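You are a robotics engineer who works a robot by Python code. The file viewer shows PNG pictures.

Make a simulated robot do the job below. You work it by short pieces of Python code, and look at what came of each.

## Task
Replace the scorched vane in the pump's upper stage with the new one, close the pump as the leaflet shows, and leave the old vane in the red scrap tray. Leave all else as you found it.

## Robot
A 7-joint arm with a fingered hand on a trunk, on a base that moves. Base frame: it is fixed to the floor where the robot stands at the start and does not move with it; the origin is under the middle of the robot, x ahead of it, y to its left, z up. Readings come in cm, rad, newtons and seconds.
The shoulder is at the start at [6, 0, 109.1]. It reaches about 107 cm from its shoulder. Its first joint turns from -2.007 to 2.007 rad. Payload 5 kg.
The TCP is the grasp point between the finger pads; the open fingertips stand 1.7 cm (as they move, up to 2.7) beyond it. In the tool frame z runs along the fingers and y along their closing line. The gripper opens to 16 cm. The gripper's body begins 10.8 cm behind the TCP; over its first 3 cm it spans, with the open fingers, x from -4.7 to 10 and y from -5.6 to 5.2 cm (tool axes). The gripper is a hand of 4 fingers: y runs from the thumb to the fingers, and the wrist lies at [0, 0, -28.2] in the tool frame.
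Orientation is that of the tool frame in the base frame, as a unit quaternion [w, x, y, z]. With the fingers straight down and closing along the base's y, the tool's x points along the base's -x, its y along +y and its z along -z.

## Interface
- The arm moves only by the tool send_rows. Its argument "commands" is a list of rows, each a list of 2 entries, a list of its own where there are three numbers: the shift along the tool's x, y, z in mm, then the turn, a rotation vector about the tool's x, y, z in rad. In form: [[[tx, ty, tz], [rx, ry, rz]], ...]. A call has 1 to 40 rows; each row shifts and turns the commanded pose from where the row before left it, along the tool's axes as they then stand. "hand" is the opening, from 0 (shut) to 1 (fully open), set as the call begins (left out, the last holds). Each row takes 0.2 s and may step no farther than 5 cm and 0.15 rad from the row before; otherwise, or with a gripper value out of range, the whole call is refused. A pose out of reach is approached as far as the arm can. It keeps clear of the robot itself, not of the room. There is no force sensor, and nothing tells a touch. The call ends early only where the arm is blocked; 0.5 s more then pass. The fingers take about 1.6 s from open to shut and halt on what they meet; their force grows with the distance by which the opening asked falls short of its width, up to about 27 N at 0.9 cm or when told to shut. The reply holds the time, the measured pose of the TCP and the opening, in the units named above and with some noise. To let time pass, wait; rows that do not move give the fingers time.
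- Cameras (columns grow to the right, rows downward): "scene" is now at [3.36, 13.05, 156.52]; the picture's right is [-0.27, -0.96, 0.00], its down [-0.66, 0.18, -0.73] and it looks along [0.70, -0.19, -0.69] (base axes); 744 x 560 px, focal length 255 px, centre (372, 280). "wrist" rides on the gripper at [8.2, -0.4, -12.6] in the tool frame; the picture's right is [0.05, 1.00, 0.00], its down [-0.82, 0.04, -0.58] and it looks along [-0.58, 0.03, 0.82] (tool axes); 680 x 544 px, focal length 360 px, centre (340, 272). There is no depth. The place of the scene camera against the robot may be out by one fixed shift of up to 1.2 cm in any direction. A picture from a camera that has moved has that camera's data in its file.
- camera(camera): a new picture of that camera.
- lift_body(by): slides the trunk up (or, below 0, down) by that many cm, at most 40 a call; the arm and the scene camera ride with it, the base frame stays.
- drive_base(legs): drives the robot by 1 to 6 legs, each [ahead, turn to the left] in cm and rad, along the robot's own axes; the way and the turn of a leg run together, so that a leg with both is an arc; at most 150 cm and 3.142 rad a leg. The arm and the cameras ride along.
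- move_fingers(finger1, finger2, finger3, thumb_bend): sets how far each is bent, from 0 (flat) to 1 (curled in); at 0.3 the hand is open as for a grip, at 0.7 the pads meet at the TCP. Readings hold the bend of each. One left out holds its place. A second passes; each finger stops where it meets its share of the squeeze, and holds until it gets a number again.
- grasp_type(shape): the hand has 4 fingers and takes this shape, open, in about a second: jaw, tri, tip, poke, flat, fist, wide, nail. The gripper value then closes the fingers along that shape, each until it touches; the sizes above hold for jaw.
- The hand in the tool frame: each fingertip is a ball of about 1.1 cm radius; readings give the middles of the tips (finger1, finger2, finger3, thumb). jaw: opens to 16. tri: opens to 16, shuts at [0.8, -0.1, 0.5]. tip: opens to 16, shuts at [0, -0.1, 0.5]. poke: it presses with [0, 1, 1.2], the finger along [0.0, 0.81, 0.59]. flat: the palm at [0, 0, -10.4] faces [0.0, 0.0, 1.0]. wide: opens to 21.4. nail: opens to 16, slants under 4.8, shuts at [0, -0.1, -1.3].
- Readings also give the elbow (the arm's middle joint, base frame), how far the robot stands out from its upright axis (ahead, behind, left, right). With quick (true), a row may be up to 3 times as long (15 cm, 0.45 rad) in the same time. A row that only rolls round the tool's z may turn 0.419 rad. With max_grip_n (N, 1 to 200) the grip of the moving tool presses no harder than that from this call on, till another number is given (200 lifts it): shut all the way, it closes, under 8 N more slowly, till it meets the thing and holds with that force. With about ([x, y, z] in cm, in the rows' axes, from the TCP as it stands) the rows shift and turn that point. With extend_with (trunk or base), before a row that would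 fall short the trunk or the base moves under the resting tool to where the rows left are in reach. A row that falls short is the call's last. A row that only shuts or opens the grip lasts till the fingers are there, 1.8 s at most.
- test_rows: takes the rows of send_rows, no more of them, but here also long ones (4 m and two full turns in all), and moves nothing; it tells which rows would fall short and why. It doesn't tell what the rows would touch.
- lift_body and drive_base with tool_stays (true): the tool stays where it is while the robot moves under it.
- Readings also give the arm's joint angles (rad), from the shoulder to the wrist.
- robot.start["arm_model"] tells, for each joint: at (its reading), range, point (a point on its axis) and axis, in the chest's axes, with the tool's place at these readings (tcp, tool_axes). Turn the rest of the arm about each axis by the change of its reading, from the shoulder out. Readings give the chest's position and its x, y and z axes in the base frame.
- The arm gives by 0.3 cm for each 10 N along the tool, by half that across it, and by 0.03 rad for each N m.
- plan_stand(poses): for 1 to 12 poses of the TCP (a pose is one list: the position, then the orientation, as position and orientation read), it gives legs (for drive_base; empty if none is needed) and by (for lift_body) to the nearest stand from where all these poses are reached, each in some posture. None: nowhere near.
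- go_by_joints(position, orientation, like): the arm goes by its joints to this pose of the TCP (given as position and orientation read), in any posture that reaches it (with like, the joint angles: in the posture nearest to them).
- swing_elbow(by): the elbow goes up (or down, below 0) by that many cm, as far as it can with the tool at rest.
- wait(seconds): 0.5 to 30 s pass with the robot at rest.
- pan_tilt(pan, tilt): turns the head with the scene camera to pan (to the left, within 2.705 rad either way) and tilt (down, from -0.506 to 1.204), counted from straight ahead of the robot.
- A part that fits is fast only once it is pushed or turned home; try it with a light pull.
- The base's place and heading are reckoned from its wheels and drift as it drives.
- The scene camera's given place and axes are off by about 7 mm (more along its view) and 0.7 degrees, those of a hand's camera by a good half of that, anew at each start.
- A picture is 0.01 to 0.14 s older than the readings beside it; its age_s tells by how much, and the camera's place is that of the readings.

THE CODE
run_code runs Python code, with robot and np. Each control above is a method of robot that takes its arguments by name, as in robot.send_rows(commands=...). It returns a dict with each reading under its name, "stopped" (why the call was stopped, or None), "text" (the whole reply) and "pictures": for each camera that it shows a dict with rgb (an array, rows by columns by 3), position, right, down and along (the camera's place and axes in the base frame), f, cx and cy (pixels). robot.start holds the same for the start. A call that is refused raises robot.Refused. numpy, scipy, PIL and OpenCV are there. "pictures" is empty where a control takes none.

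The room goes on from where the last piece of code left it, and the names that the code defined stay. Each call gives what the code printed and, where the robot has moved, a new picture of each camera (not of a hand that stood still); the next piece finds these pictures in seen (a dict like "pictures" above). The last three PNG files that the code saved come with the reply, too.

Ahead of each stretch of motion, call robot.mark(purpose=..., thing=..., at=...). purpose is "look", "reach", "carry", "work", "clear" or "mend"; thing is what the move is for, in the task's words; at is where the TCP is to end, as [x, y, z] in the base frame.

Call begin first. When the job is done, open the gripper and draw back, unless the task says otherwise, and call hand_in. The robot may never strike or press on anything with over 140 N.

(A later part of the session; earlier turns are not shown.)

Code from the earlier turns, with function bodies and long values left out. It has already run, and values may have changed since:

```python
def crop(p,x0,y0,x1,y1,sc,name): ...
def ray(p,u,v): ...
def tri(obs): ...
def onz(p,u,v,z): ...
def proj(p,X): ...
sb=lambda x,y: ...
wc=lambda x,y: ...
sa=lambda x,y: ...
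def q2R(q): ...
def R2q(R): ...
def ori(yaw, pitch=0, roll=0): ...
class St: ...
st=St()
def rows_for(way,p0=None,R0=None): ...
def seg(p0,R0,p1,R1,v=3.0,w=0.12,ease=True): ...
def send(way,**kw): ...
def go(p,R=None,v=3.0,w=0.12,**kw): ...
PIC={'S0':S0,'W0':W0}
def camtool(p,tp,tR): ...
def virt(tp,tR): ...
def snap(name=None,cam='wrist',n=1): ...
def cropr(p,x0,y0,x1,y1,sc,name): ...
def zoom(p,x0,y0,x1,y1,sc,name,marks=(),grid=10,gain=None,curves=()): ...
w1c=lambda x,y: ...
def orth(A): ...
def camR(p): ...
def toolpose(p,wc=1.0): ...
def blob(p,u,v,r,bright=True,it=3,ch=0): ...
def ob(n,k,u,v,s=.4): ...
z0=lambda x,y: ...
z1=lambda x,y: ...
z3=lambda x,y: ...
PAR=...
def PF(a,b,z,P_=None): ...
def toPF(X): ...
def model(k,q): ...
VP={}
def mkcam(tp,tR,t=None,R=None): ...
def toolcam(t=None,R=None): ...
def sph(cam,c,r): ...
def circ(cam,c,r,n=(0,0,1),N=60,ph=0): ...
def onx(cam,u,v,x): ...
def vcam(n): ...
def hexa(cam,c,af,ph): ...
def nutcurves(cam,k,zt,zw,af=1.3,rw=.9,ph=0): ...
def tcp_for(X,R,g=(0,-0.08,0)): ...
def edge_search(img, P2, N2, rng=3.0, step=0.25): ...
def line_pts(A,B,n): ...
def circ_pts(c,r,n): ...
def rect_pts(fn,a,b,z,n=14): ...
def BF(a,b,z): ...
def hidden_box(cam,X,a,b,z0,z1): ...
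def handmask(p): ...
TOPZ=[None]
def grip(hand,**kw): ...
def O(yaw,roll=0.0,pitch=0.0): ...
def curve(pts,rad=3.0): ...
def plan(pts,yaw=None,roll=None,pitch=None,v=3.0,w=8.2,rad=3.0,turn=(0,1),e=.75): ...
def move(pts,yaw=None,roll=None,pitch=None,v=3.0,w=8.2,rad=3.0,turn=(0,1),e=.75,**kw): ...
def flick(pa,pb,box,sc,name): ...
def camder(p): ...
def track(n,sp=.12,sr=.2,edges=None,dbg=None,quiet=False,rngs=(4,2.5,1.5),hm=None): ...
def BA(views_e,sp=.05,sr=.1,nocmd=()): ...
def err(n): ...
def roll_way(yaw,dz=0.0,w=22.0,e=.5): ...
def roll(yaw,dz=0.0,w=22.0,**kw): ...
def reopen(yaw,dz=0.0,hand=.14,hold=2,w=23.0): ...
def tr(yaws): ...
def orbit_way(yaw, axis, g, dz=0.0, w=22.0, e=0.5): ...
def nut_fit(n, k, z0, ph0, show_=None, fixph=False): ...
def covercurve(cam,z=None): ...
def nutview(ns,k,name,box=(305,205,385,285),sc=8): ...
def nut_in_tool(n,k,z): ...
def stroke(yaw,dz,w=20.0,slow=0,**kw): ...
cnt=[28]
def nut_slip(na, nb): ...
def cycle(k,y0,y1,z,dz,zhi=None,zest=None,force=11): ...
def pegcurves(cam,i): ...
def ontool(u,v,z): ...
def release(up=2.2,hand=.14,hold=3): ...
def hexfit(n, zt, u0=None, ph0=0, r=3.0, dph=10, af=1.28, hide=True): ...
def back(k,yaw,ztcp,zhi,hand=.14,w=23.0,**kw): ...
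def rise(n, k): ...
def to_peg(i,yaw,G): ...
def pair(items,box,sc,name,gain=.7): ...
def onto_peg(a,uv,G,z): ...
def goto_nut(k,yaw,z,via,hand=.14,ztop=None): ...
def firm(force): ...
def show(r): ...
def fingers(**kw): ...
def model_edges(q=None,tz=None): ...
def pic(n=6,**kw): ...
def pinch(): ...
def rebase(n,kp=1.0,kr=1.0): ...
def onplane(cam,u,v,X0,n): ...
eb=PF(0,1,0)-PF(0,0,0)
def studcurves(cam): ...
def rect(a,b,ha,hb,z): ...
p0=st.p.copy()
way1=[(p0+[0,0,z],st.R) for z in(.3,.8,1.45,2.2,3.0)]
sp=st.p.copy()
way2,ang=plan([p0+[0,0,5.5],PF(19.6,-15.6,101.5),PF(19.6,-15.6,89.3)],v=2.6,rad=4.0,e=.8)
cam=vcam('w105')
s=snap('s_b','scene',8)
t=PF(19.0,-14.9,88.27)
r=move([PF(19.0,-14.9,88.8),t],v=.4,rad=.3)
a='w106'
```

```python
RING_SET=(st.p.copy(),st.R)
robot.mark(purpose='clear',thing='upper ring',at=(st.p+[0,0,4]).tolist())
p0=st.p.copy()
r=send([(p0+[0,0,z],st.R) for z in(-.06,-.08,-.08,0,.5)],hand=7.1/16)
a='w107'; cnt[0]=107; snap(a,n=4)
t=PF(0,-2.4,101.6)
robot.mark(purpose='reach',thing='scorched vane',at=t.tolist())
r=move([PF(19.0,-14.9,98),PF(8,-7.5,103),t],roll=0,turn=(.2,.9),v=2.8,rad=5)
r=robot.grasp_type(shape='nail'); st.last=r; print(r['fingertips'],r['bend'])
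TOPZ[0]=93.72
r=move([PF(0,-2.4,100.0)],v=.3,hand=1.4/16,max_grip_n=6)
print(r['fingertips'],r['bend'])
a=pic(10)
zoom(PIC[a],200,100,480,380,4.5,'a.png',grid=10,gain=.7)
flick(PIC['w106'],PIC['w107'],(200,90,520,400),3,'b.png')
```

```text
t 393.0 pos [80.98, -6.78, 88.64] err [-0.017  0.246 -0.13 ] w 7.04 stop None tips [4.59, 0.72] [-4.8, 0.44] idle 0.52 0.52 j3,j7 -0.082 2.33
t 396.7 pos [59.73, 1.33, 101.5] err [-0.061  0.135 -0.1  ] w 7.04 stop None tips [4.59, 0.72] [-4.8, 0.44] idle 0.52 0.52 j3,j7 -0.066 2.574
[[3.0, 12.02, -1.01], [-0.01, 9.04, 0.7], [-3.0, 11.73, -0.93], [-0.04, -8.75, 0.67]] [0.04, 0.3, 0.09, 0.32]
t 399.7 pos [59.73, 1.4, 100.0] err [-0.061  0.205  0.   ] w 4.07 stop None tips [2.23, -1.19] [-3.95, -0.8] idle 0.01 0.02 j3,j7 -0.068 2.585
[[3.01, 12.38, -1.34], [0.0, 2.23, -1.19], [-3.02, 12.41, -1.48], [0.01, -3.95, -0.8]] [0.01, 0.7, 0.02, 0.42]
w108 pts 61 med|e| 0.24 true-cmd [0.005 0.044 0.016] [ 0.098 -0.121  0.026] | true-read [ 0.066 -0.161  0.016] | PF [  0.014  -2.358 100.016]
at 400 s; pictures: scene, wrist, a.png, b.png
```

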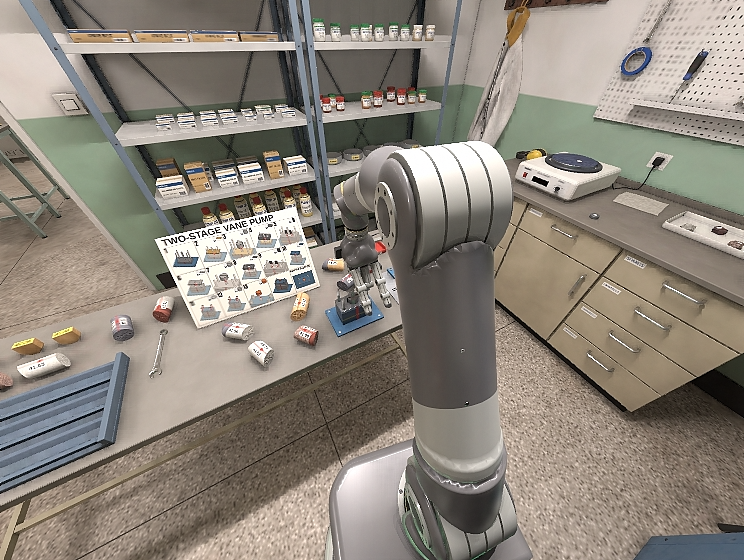

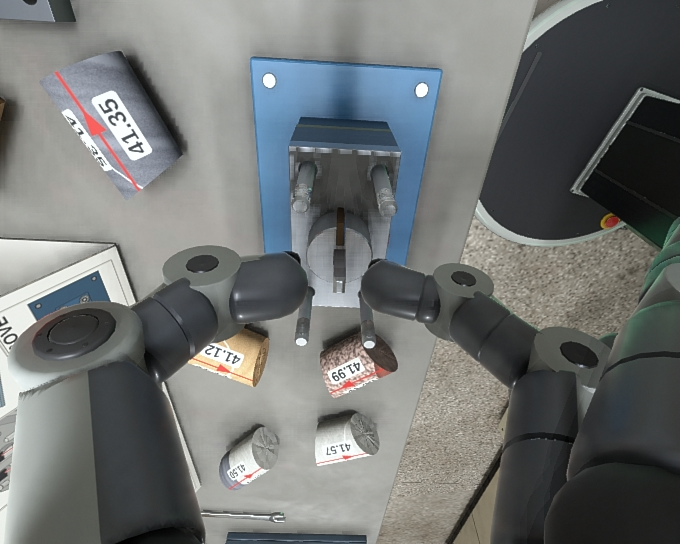

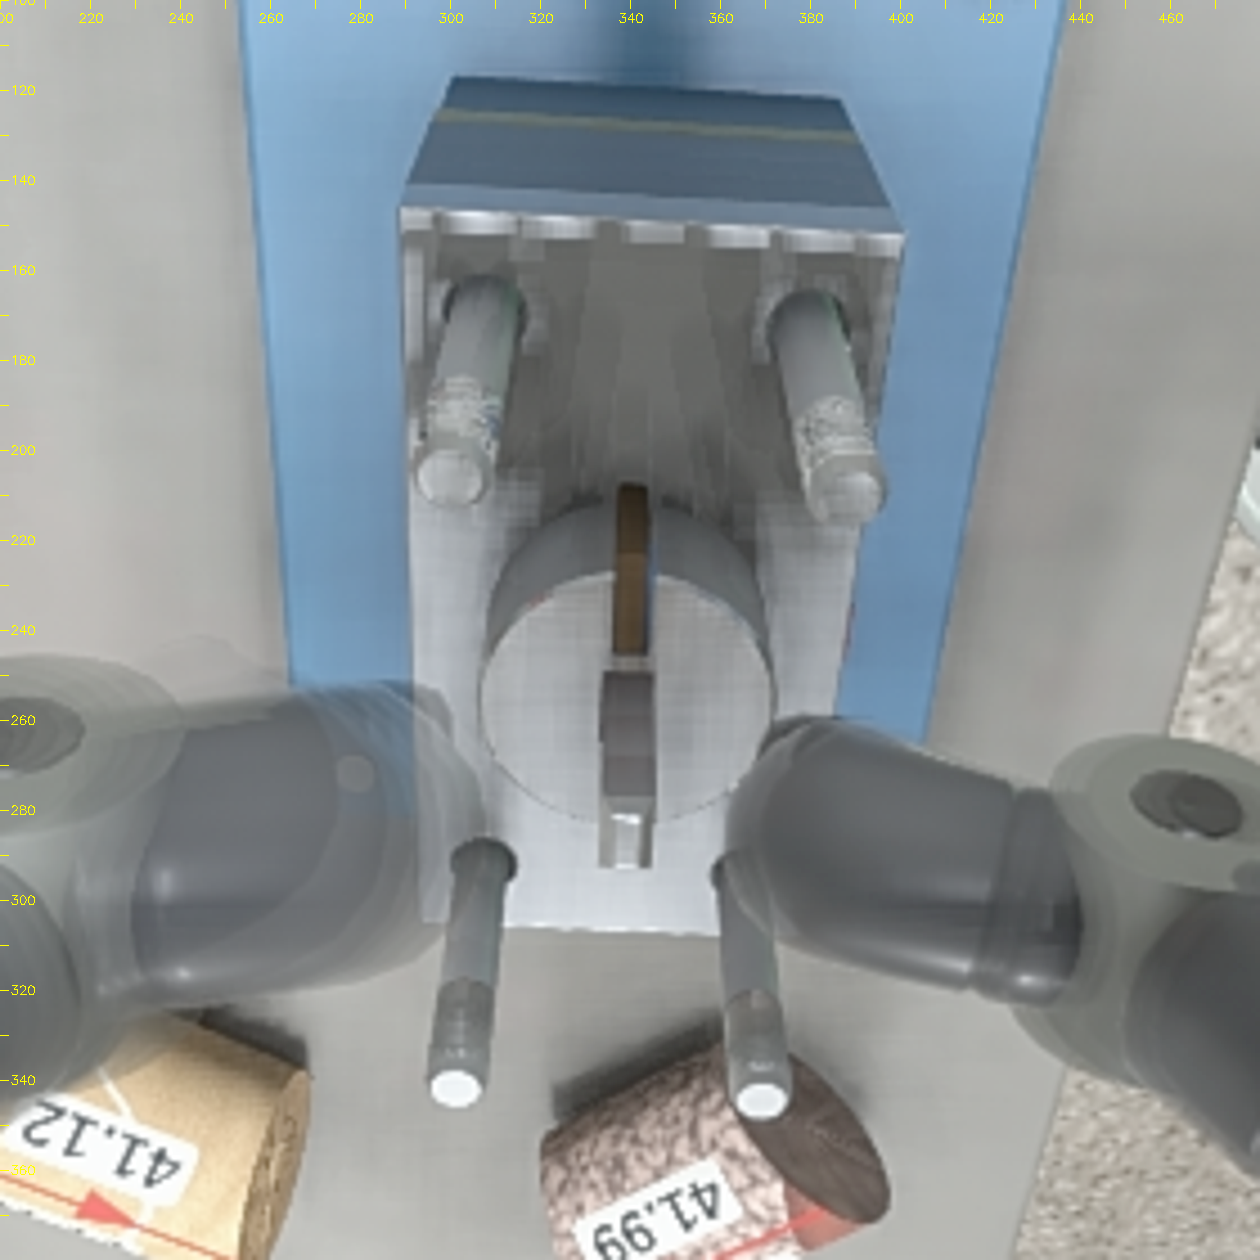

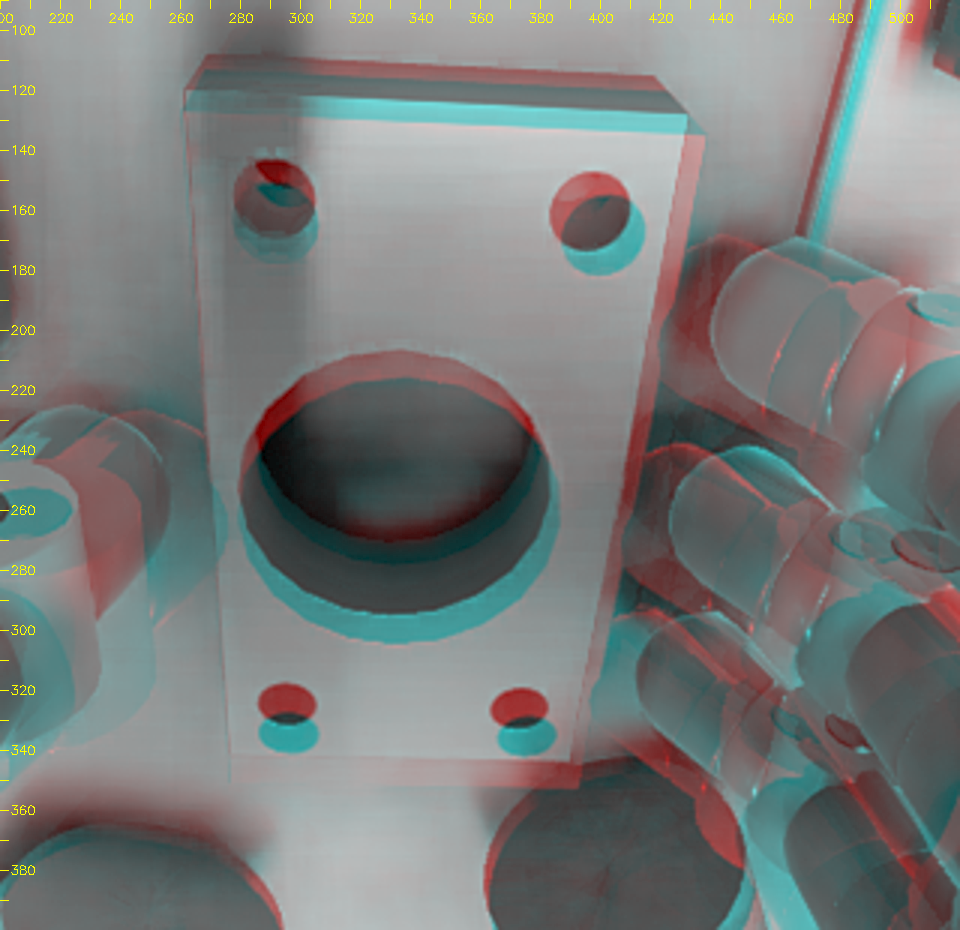

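```python
r=robot.camera(camera='wrist'); print({k:v for k,v in r.items() if k not in('pictures','text')}); 
if 'fingertips' in r: st.last=r
a=pic(16)
zoom(PIC[a],230,190,450,340,6,'a.png',grid=10,gain=.55)
s=snap('s_c','scene',12); zoom(s,325,260,400,330,16,'b.png',gain=.8)
```

```text
{'stopped': None, 'taken': ''}
w109 pts 56 med|e| 0.26 true-cmd [0.011 0.045 0.021] [ 0.105 -0.126  0.009] | true-read [ 0.073 -0.16   0.021] | PF [  0.021  -2.359 100.021]
at 400 s; pictures: a.png, b.png
```

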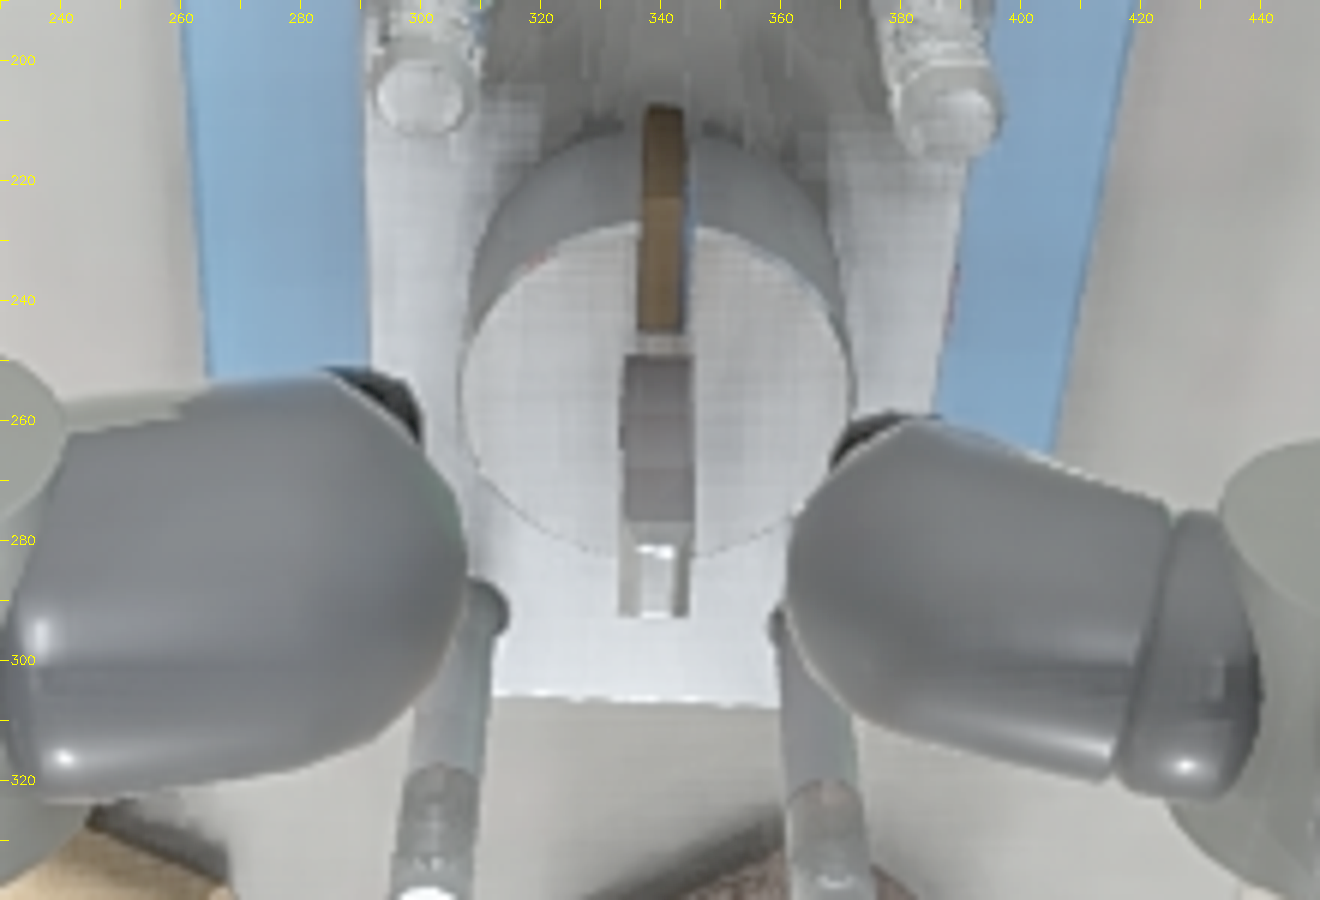

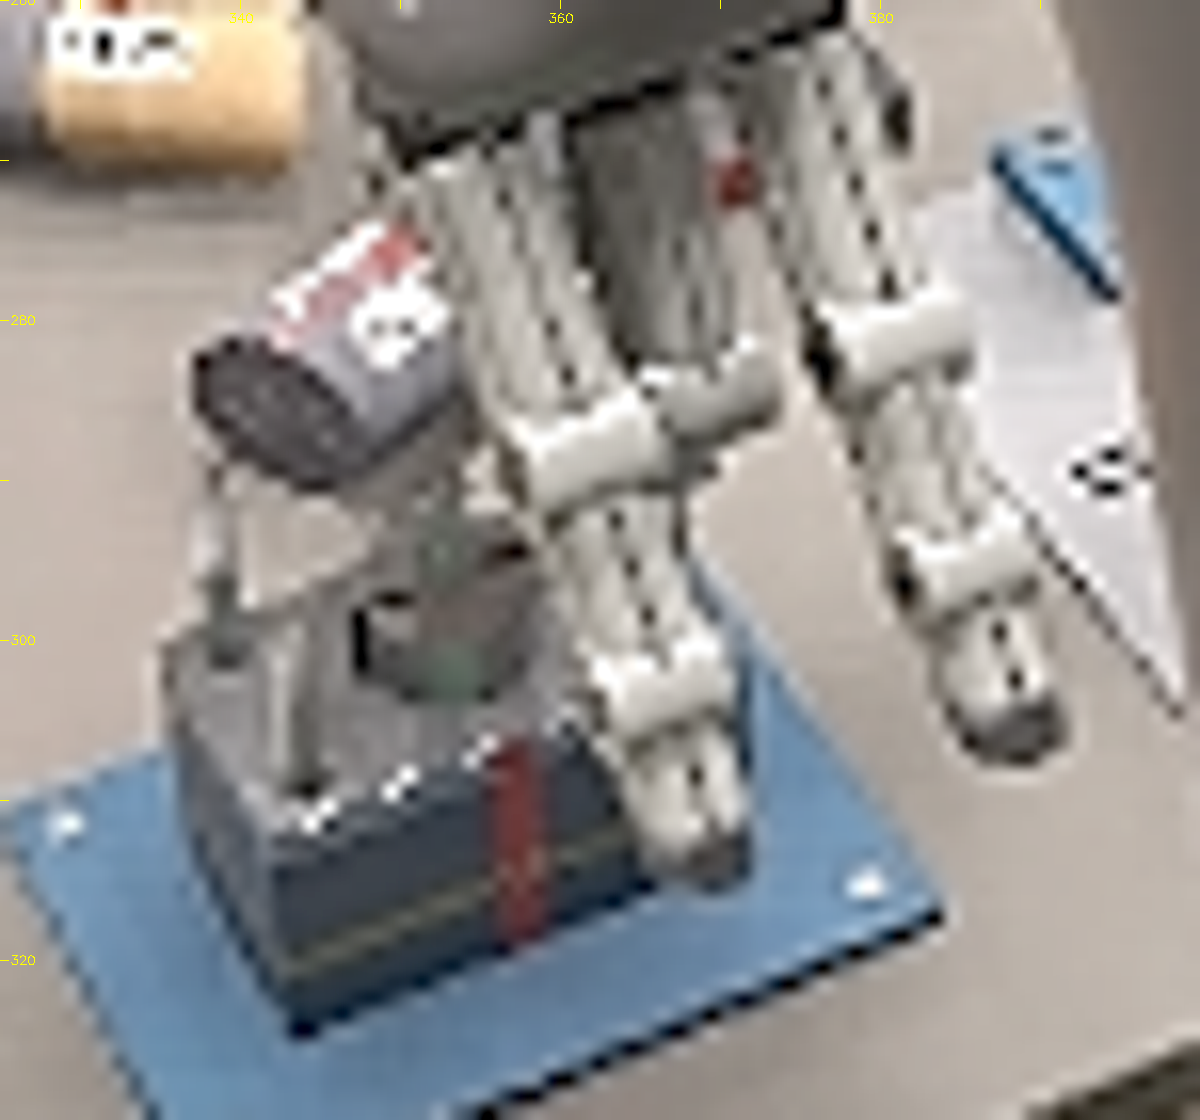

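```python
r=robot.wait(seconds=.5); st.last=r; print(r['fingertips'],r['bend'],r['gripper_width'])
a=pic(16)
tc=toolcam()
T=np.array(r['fingertips'])
cv=[]
zoom(PIC[a],170,220,340,340,8,'a.png',grid=10,gain=.55,marks=[proj(tc,T[3])])
zoom(PIC[a],330,220,500,340,8,'b.png',grid=10,gain=.55,marks=[proj(tc,T[1])])
```

```text
[[3.03, 12.19, -1.25], [0.0, 1.67, -1.19], [-3.01, 12.52, -1.44], [0.06, -2.28, -1.38]] [0.03, 0.72, 0.01, 0.56] 1.54
w110 pts 56 med|e| 0.27 true-cmd [0.004 0.045 0.014] [ 0.099 -0.117  0.048] | true-read [ 0.056 -0.16   0.004] | PF [  0.014  -2.357 100.014]
(cam, c, r)
at 401 s; pictures: scene, wrist, a.png, b.png
```

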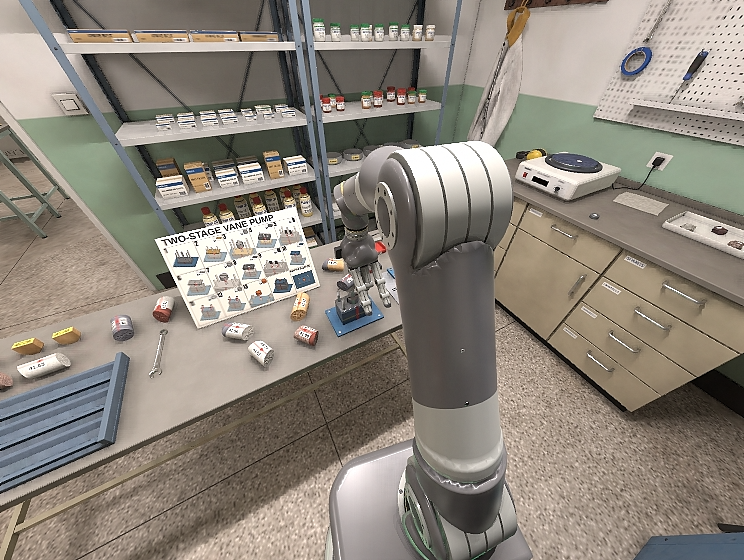

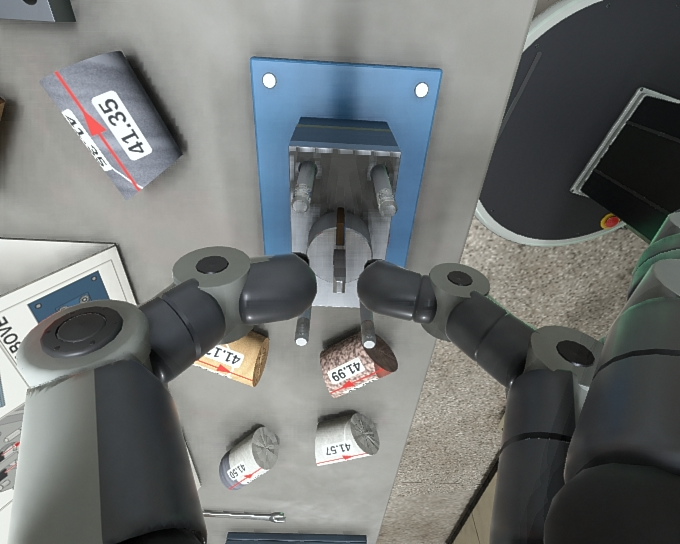

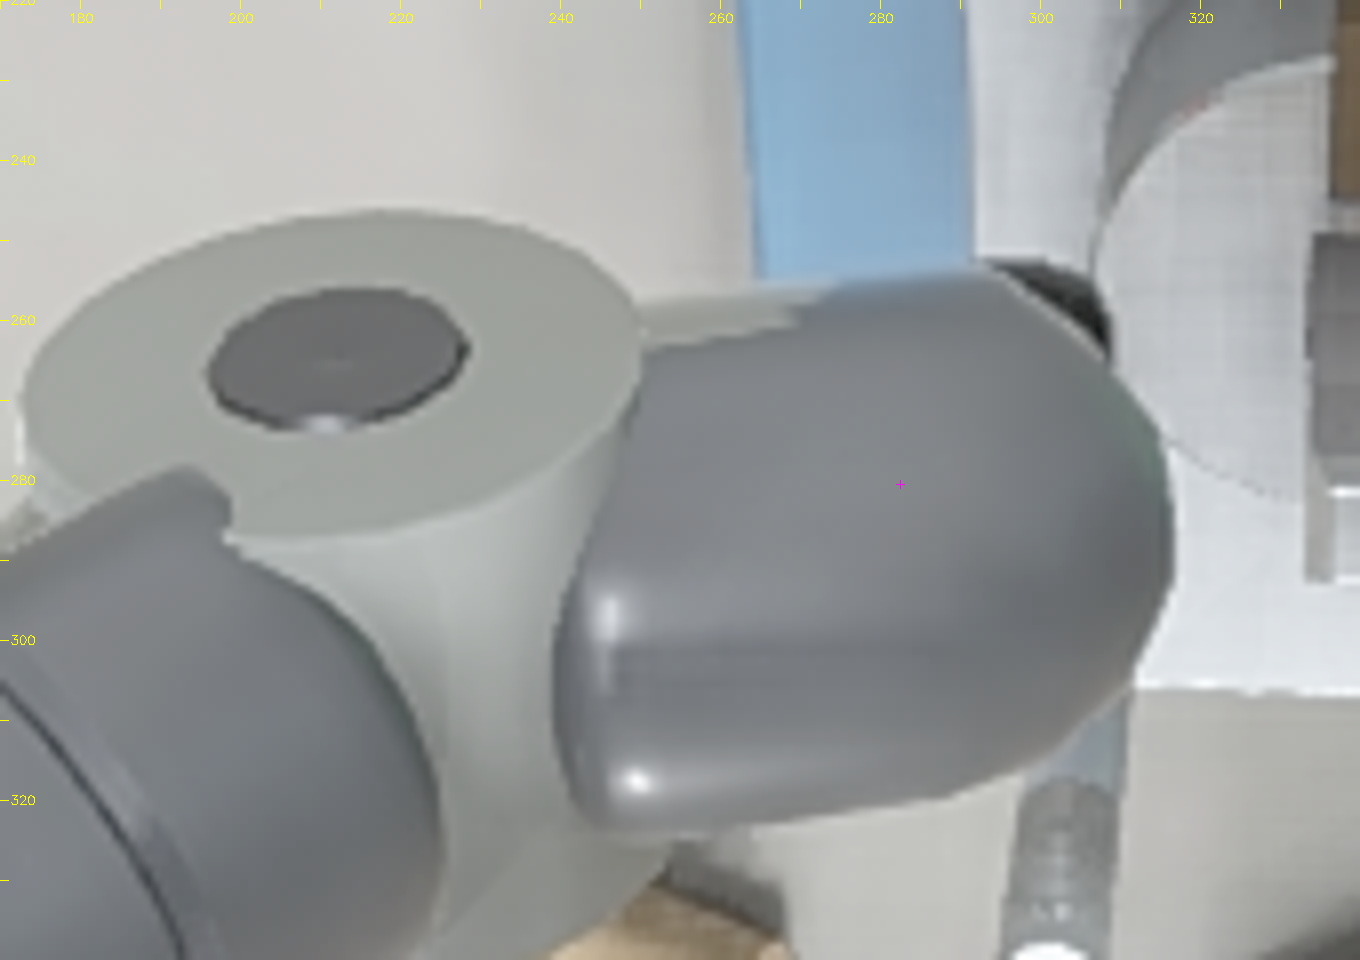

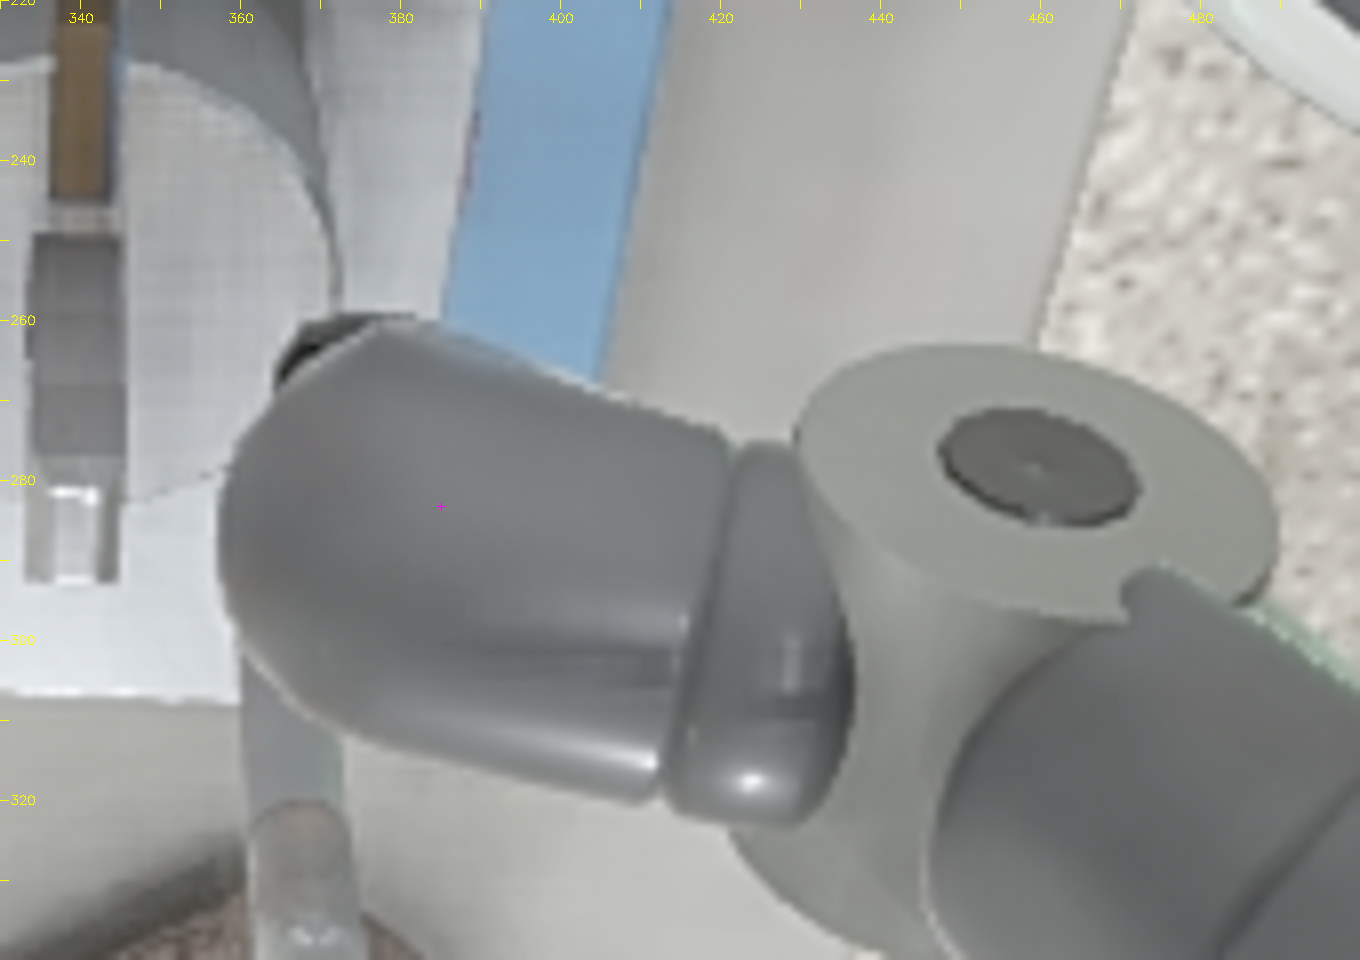

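```python
cam=vcam('w110')
zoom(PIC['w110'],295,195,385,300,12,'a.png',grid=10,gain=.7,curves=[proj(cam,np.array([PF(1.82*np.cos(t),1.82*np.sin(t),z) for t in np.linspace(0,2*np.pi,60)])) for z in(93.72,95.72)])
print('vane top outer',toPF(onz(cam,340.3,223,95.65)),'bottom outer',toPF(onz(cam,340.5,207.3,93.72)),'inner',toPF(onz(cam,340,245,95.65)))
print('neck',np.hypot(1.887,4.092)-1.82-.4)
c=vcam('w100')
for uv in((175,0),(240,440)): print('table edge',toPF(onz(c,*uv,86.35)))
for uv in((246,317),(440,322)): print('board edge',toPF(onz(c,*uv,86.65)))
for uv in((251,57),(441,68)): print('base corner',toPF(onz(cam,*uv,86.9)))
for uv in((128,197),(184,157),(122,50),(41,78)): print('rock',toPF(onz(cam,*uv,88.6)))
print(PAR)
```

```text
vane top outer [ 0.062 -2.019 95.65 ] bottom outer [ 0.048 -2.011 93.72 ] inner [ 0.004 -0.696 95.65 ]
neck 2.2861328209452503
table edge [-9.777  8.681 86.35 ]
table edge [-10.851 -37.934  86.35 ]
board edge [ -7.933 -15.733  86.65 ]
board edge [ 11.178 -15.861  86.65 ]
base corner [ 5.872 -8.487 86.9  ]
base corner [-5.828 -8.554 86.9  ]
rock [14.893  0.398 88.6  ]
rock [10.417 -2.667 88.6  ]
rock [12.752 -8.566 88.6  ]
rock [17.897 -6.877 88.6  ]
{'px': 59.28611845505187, 'py': 3.5413490122261018, 'yaw': 12.150762228734466, 'sa': 1.8874657692978747, 'sb': 4.092123754172507, 'sz': 98.26305998887395, 'ca': 2.875505569599469, 'cb': 5.258819672506265, 'cz': 97.00843137026742, 'pz': 86.92983876175063, 'pa': 5.876198180770082, 'pb': 8.395970871460223, 'ba': 4.794399696966636, 'bb': 7.2959878155239295, 'bz': 87.18213564781229, 'Bx': 67.65430018861313, 'By': -21.215314039275604, 'Ba': 10.924718616631424, 'Bb': 9.954360623495383, 'Bz': 86.64706819748955, 'br': 0.38598398715214305}
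at 401 s; pictures: a.png
```

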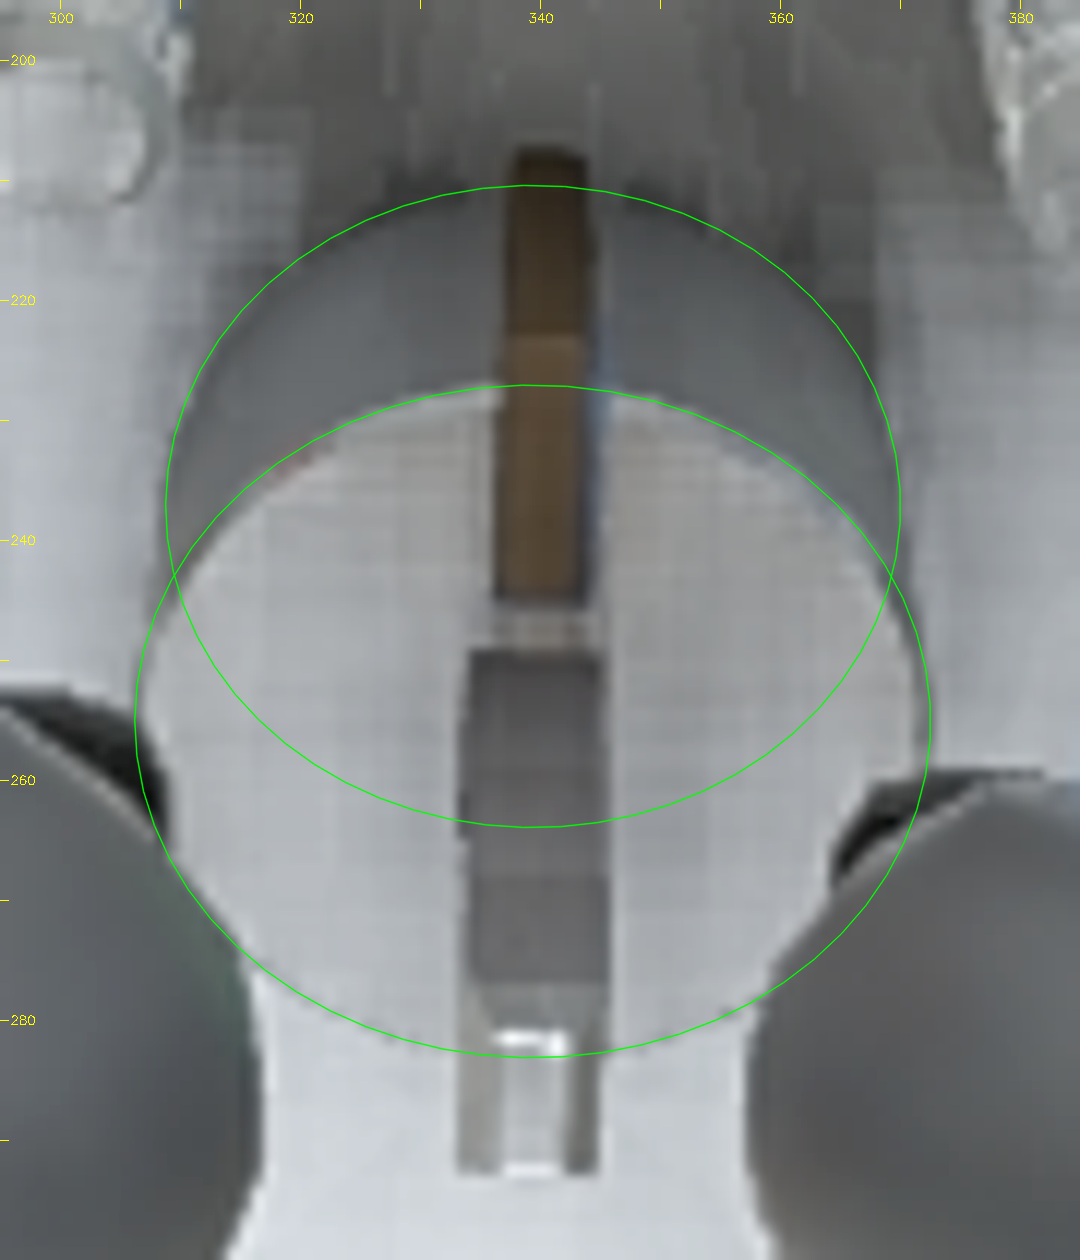

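```python
t=PF(0.0,0.0,95.62)
robot.mark(purpose='reach',thing='rotor',at=t.tolist())
rebase('w110',1,.5)
r=move([PF(0,0,100.0)],roll=2.0,v=1.2)
r=robot.grasp_type(shape='tip'); st.last=r
r=move([t],v=.6,hand=4.9/16,max_grip_n=12)
print(r['fingertips'],r['bend'])
a=pic(10); cam=vcam(a)
def rotorc(cam,a=0,b=0,zs=(93.72,95.72),R=1.8): return [proj(cam,np.array([PF(a+R*np.cos(t),b+R*np.sin(t),z) for t in np.linspace(0,2*np.pi,60)])) for z in zs]
zoom(PIC[a],240,170,450,340,6,'a.png',grid=10,gain=.7,curves=rotorc(cam))
```

```text
t 401.9 pos [59.22, 3.71, 99.87] err [-0.066  0.169 -0.13 ] w 1.48 stop None tips [1.62, -1.25] [-1.95, -1.37] idle 0.01 0.01 j3,j7 -0.063 2.621
t 405.3 pos [59.28, 3.56, 95.57] err [-0.006  0.019 -0.05 ] w 4.91 stop None tips [3.18, 0.45] [-3.87, 0.33] idle 0.01 0.02 j3,j7 -0.03 2.667
[[3.04, 12.45, -1.51], [-0.01, 3.18, 0.45], [-3.02, 12.4, -1.42], [0.01, -3.87, 0.33]] [0.01, 0.6, 0.02, 0.57]
w111 pts 50 med|e| 0.38 true-cmd [ 0.016 -0.051 -0.07 ] [ 0.036 -0.043 -0.031] | true-read [ 0.022 -0.07  -0.02 ] | PF [ 0.005 -0.054 95.55 ]
at 405 s; pictures: scene, wrist, a.png
```

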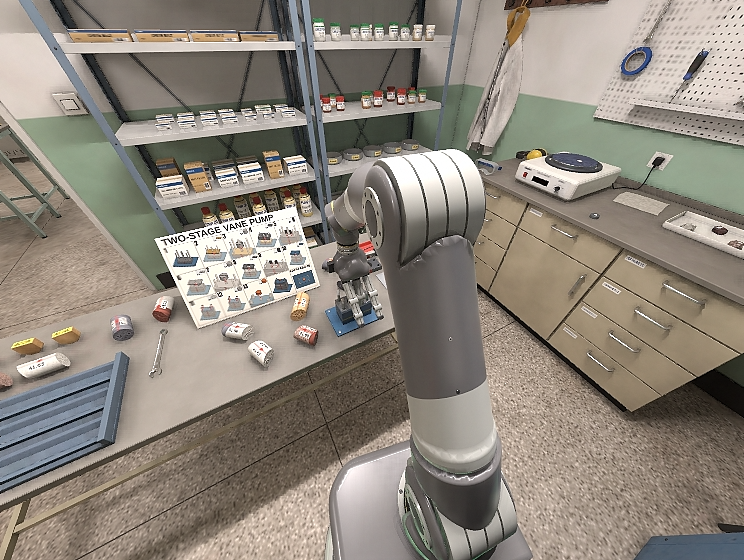

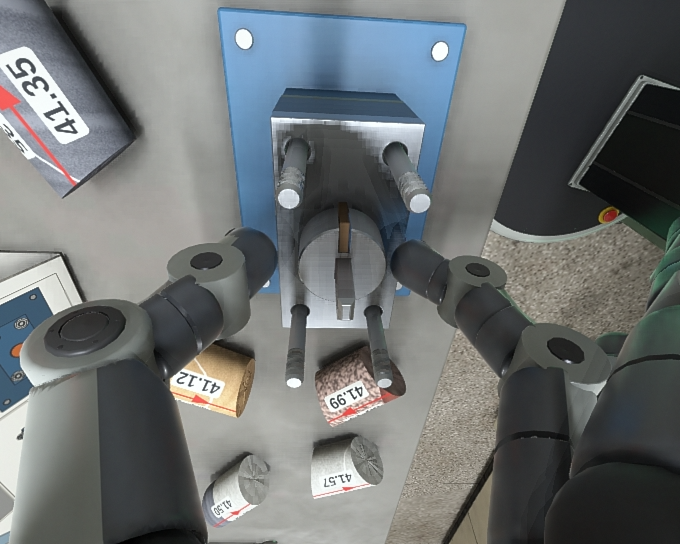

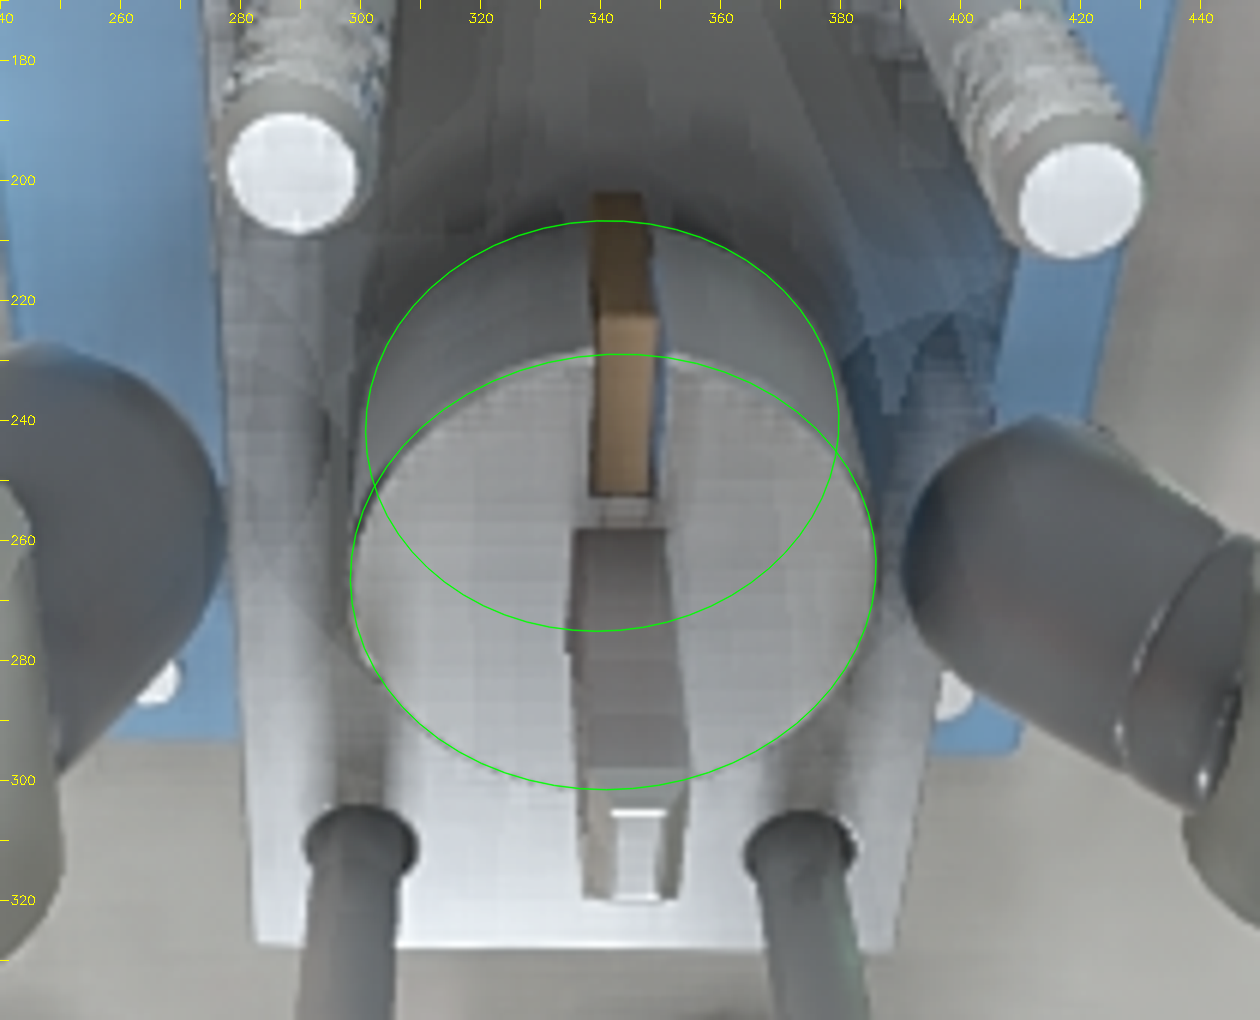

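```python
p1=st.p+.04*eb+[0,0,.04]
r=send([(p1,st.R)]*3)
print(r['fingertips'],r['bend'])
r=grip(0,max_grip_n=12)
print(r['fingertips'],r['bend'])
a=pic(10); cam=vcam(a)
zoom(PIC[a],240,170,450,340,6,'a.png',grid=10,gain=.7,curves=rotorc(cam))
```

```text
t 406.1 pos [59.28, 3.72, 95.58] err [ 0.002  0.14  -0.08 ] w 4.87 stop None tips [3.52, 0.55] [-3.67, 0.42] idle 0.03 0.02 j3,j7 -0.03 2.669
[[2.99, 12.23, -1.18], [0.09, 3.52, 0.55], [-2.99, 12.49, -1.46], [0.08, -3.67, 0.42]] [0.03, 0.58, 0.02, 0.58]
t 407.6 pos [59.31, 3.73, 95.53] err [ 0.032  0.15  -0.13 ] w 3.29 stop None tips [2.65, 0.64] [-2.95, 0.34] idle 0.14 0.12 j3,j7 -0.03 2.669
[[2.93, 11.09, -0.25], [-0.02, 2.65, 0.64], [-3.07, 11.31, -0.47], [-0.01, -2.95, 0.34]] [0.14, 0.63, 0.12, 0.62]
w112 pts 49 med|e| 0.34 true-cmd [-0.023 -0.027 -0.066] [ 0.038 -0.024 -0.076] | true-read [-0.056 -0.176  0.064] | PF [-0.028  0.019 95.594]
at 408 s; pictures: scene, wrist, a.png
```

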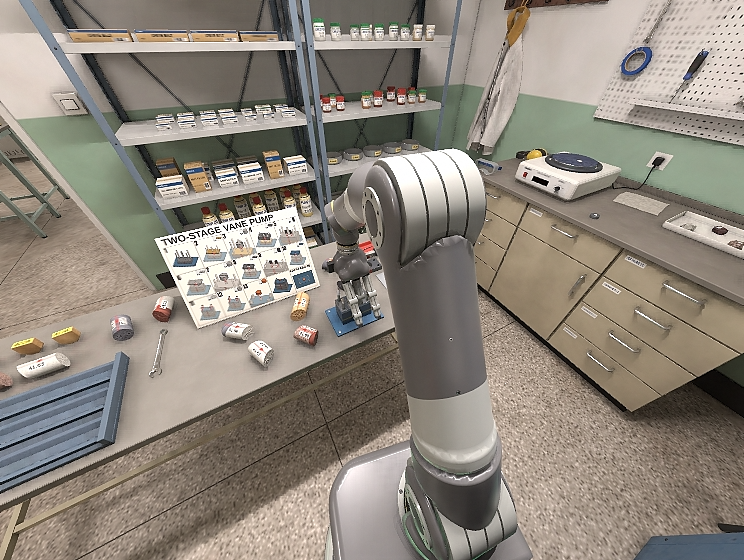

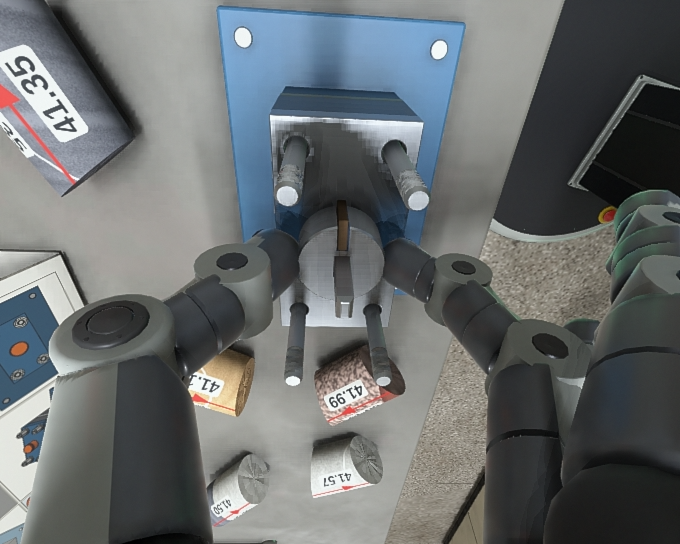

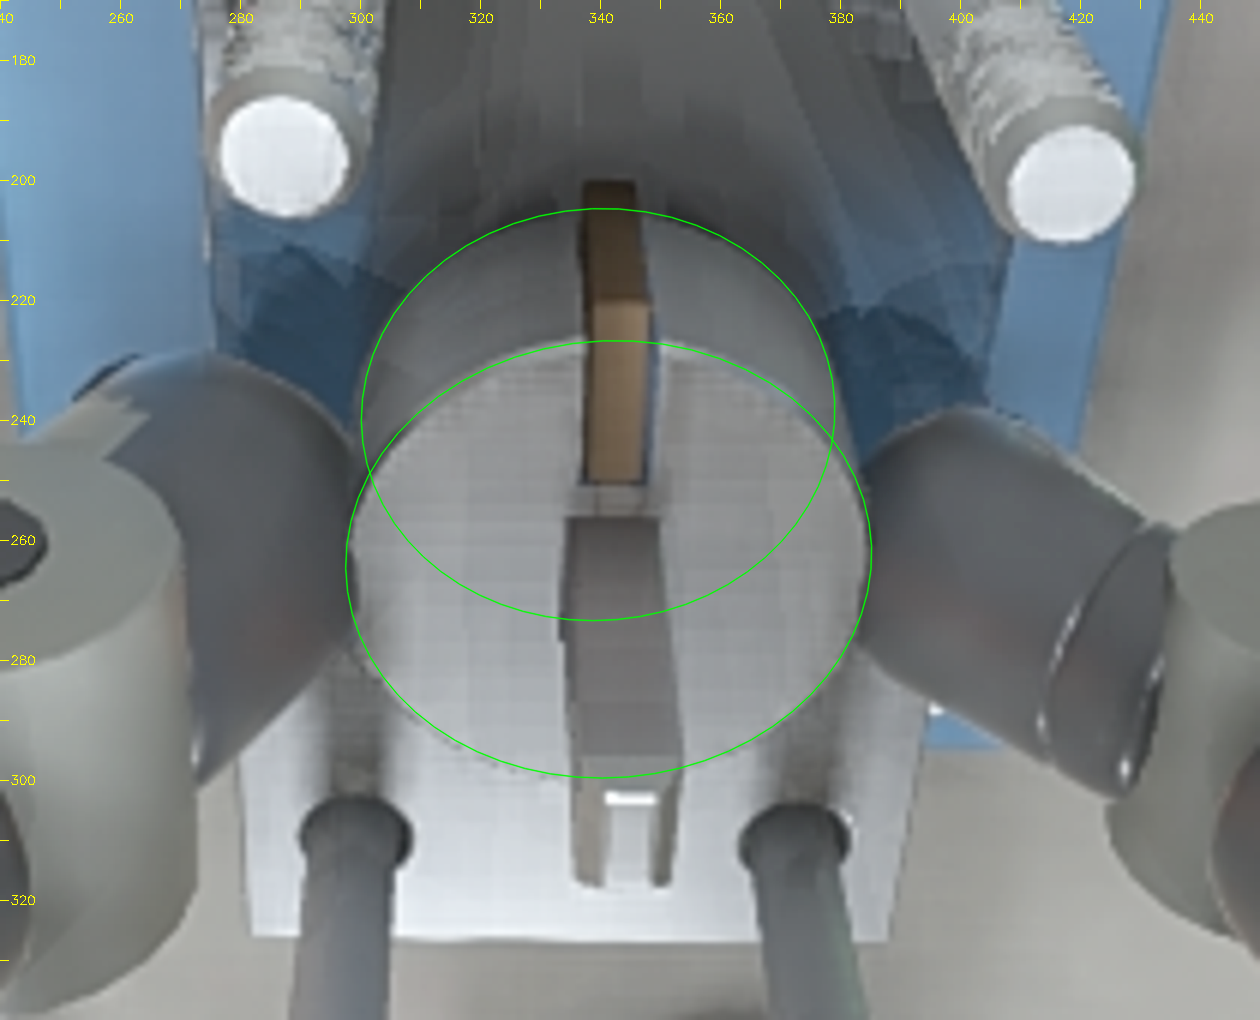

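```python
ROT_ON=(st.p.copy(),st.R,VP['w112'])
robot.mark(purpose='carry',thing='rotor',at=PF(-2.5,-12.3,88.25).tolist())
r=move([st.p+[0,0,1.1]],v=.25)
print(r['fingertips'],r['bend'])
a=pic(10); cam=vcam(a)
dz=VP[a][0][2]-VP['w112'][0][2]
zoom(PIC[a],240,170,450,340,6,'a.png',grid=10,gain=.7,curves=rotorc(cam,zs=(93.72+dz,95.72+dz)))
s=snap('s_d','scene',12); zoom(s,325,260,400,330,14,'b.png',gain=.8)
```

```text
t 409.2 pos [59.32, 3.78, 96.62] err [ 0.042  0.2   -0.14 ] w 3.3 stop None tips [2.65, 0.64] [-2.95, 0.34] idle 0.26 0.27 j3,j7 -0.031 2.658
[[2.99, 9.52, 0.47], [-0.02, 2.65, 0.64], [-3.05, 9.46, 0.5], [-0.01, -2.95, 0.34]] [0.26, 0.63, 0.27, 0.62]
w113 pts 51 med|e| 0.35 true-cmd [-0.025  0.012 -0.046] [ 0.004  0.029 -0.051] | true-read [-0.067 -0.187  0.094] | PF [-0.022  0.057 96.714]
at 409 s; pictures: scene, wrist, a.png, b.png
```

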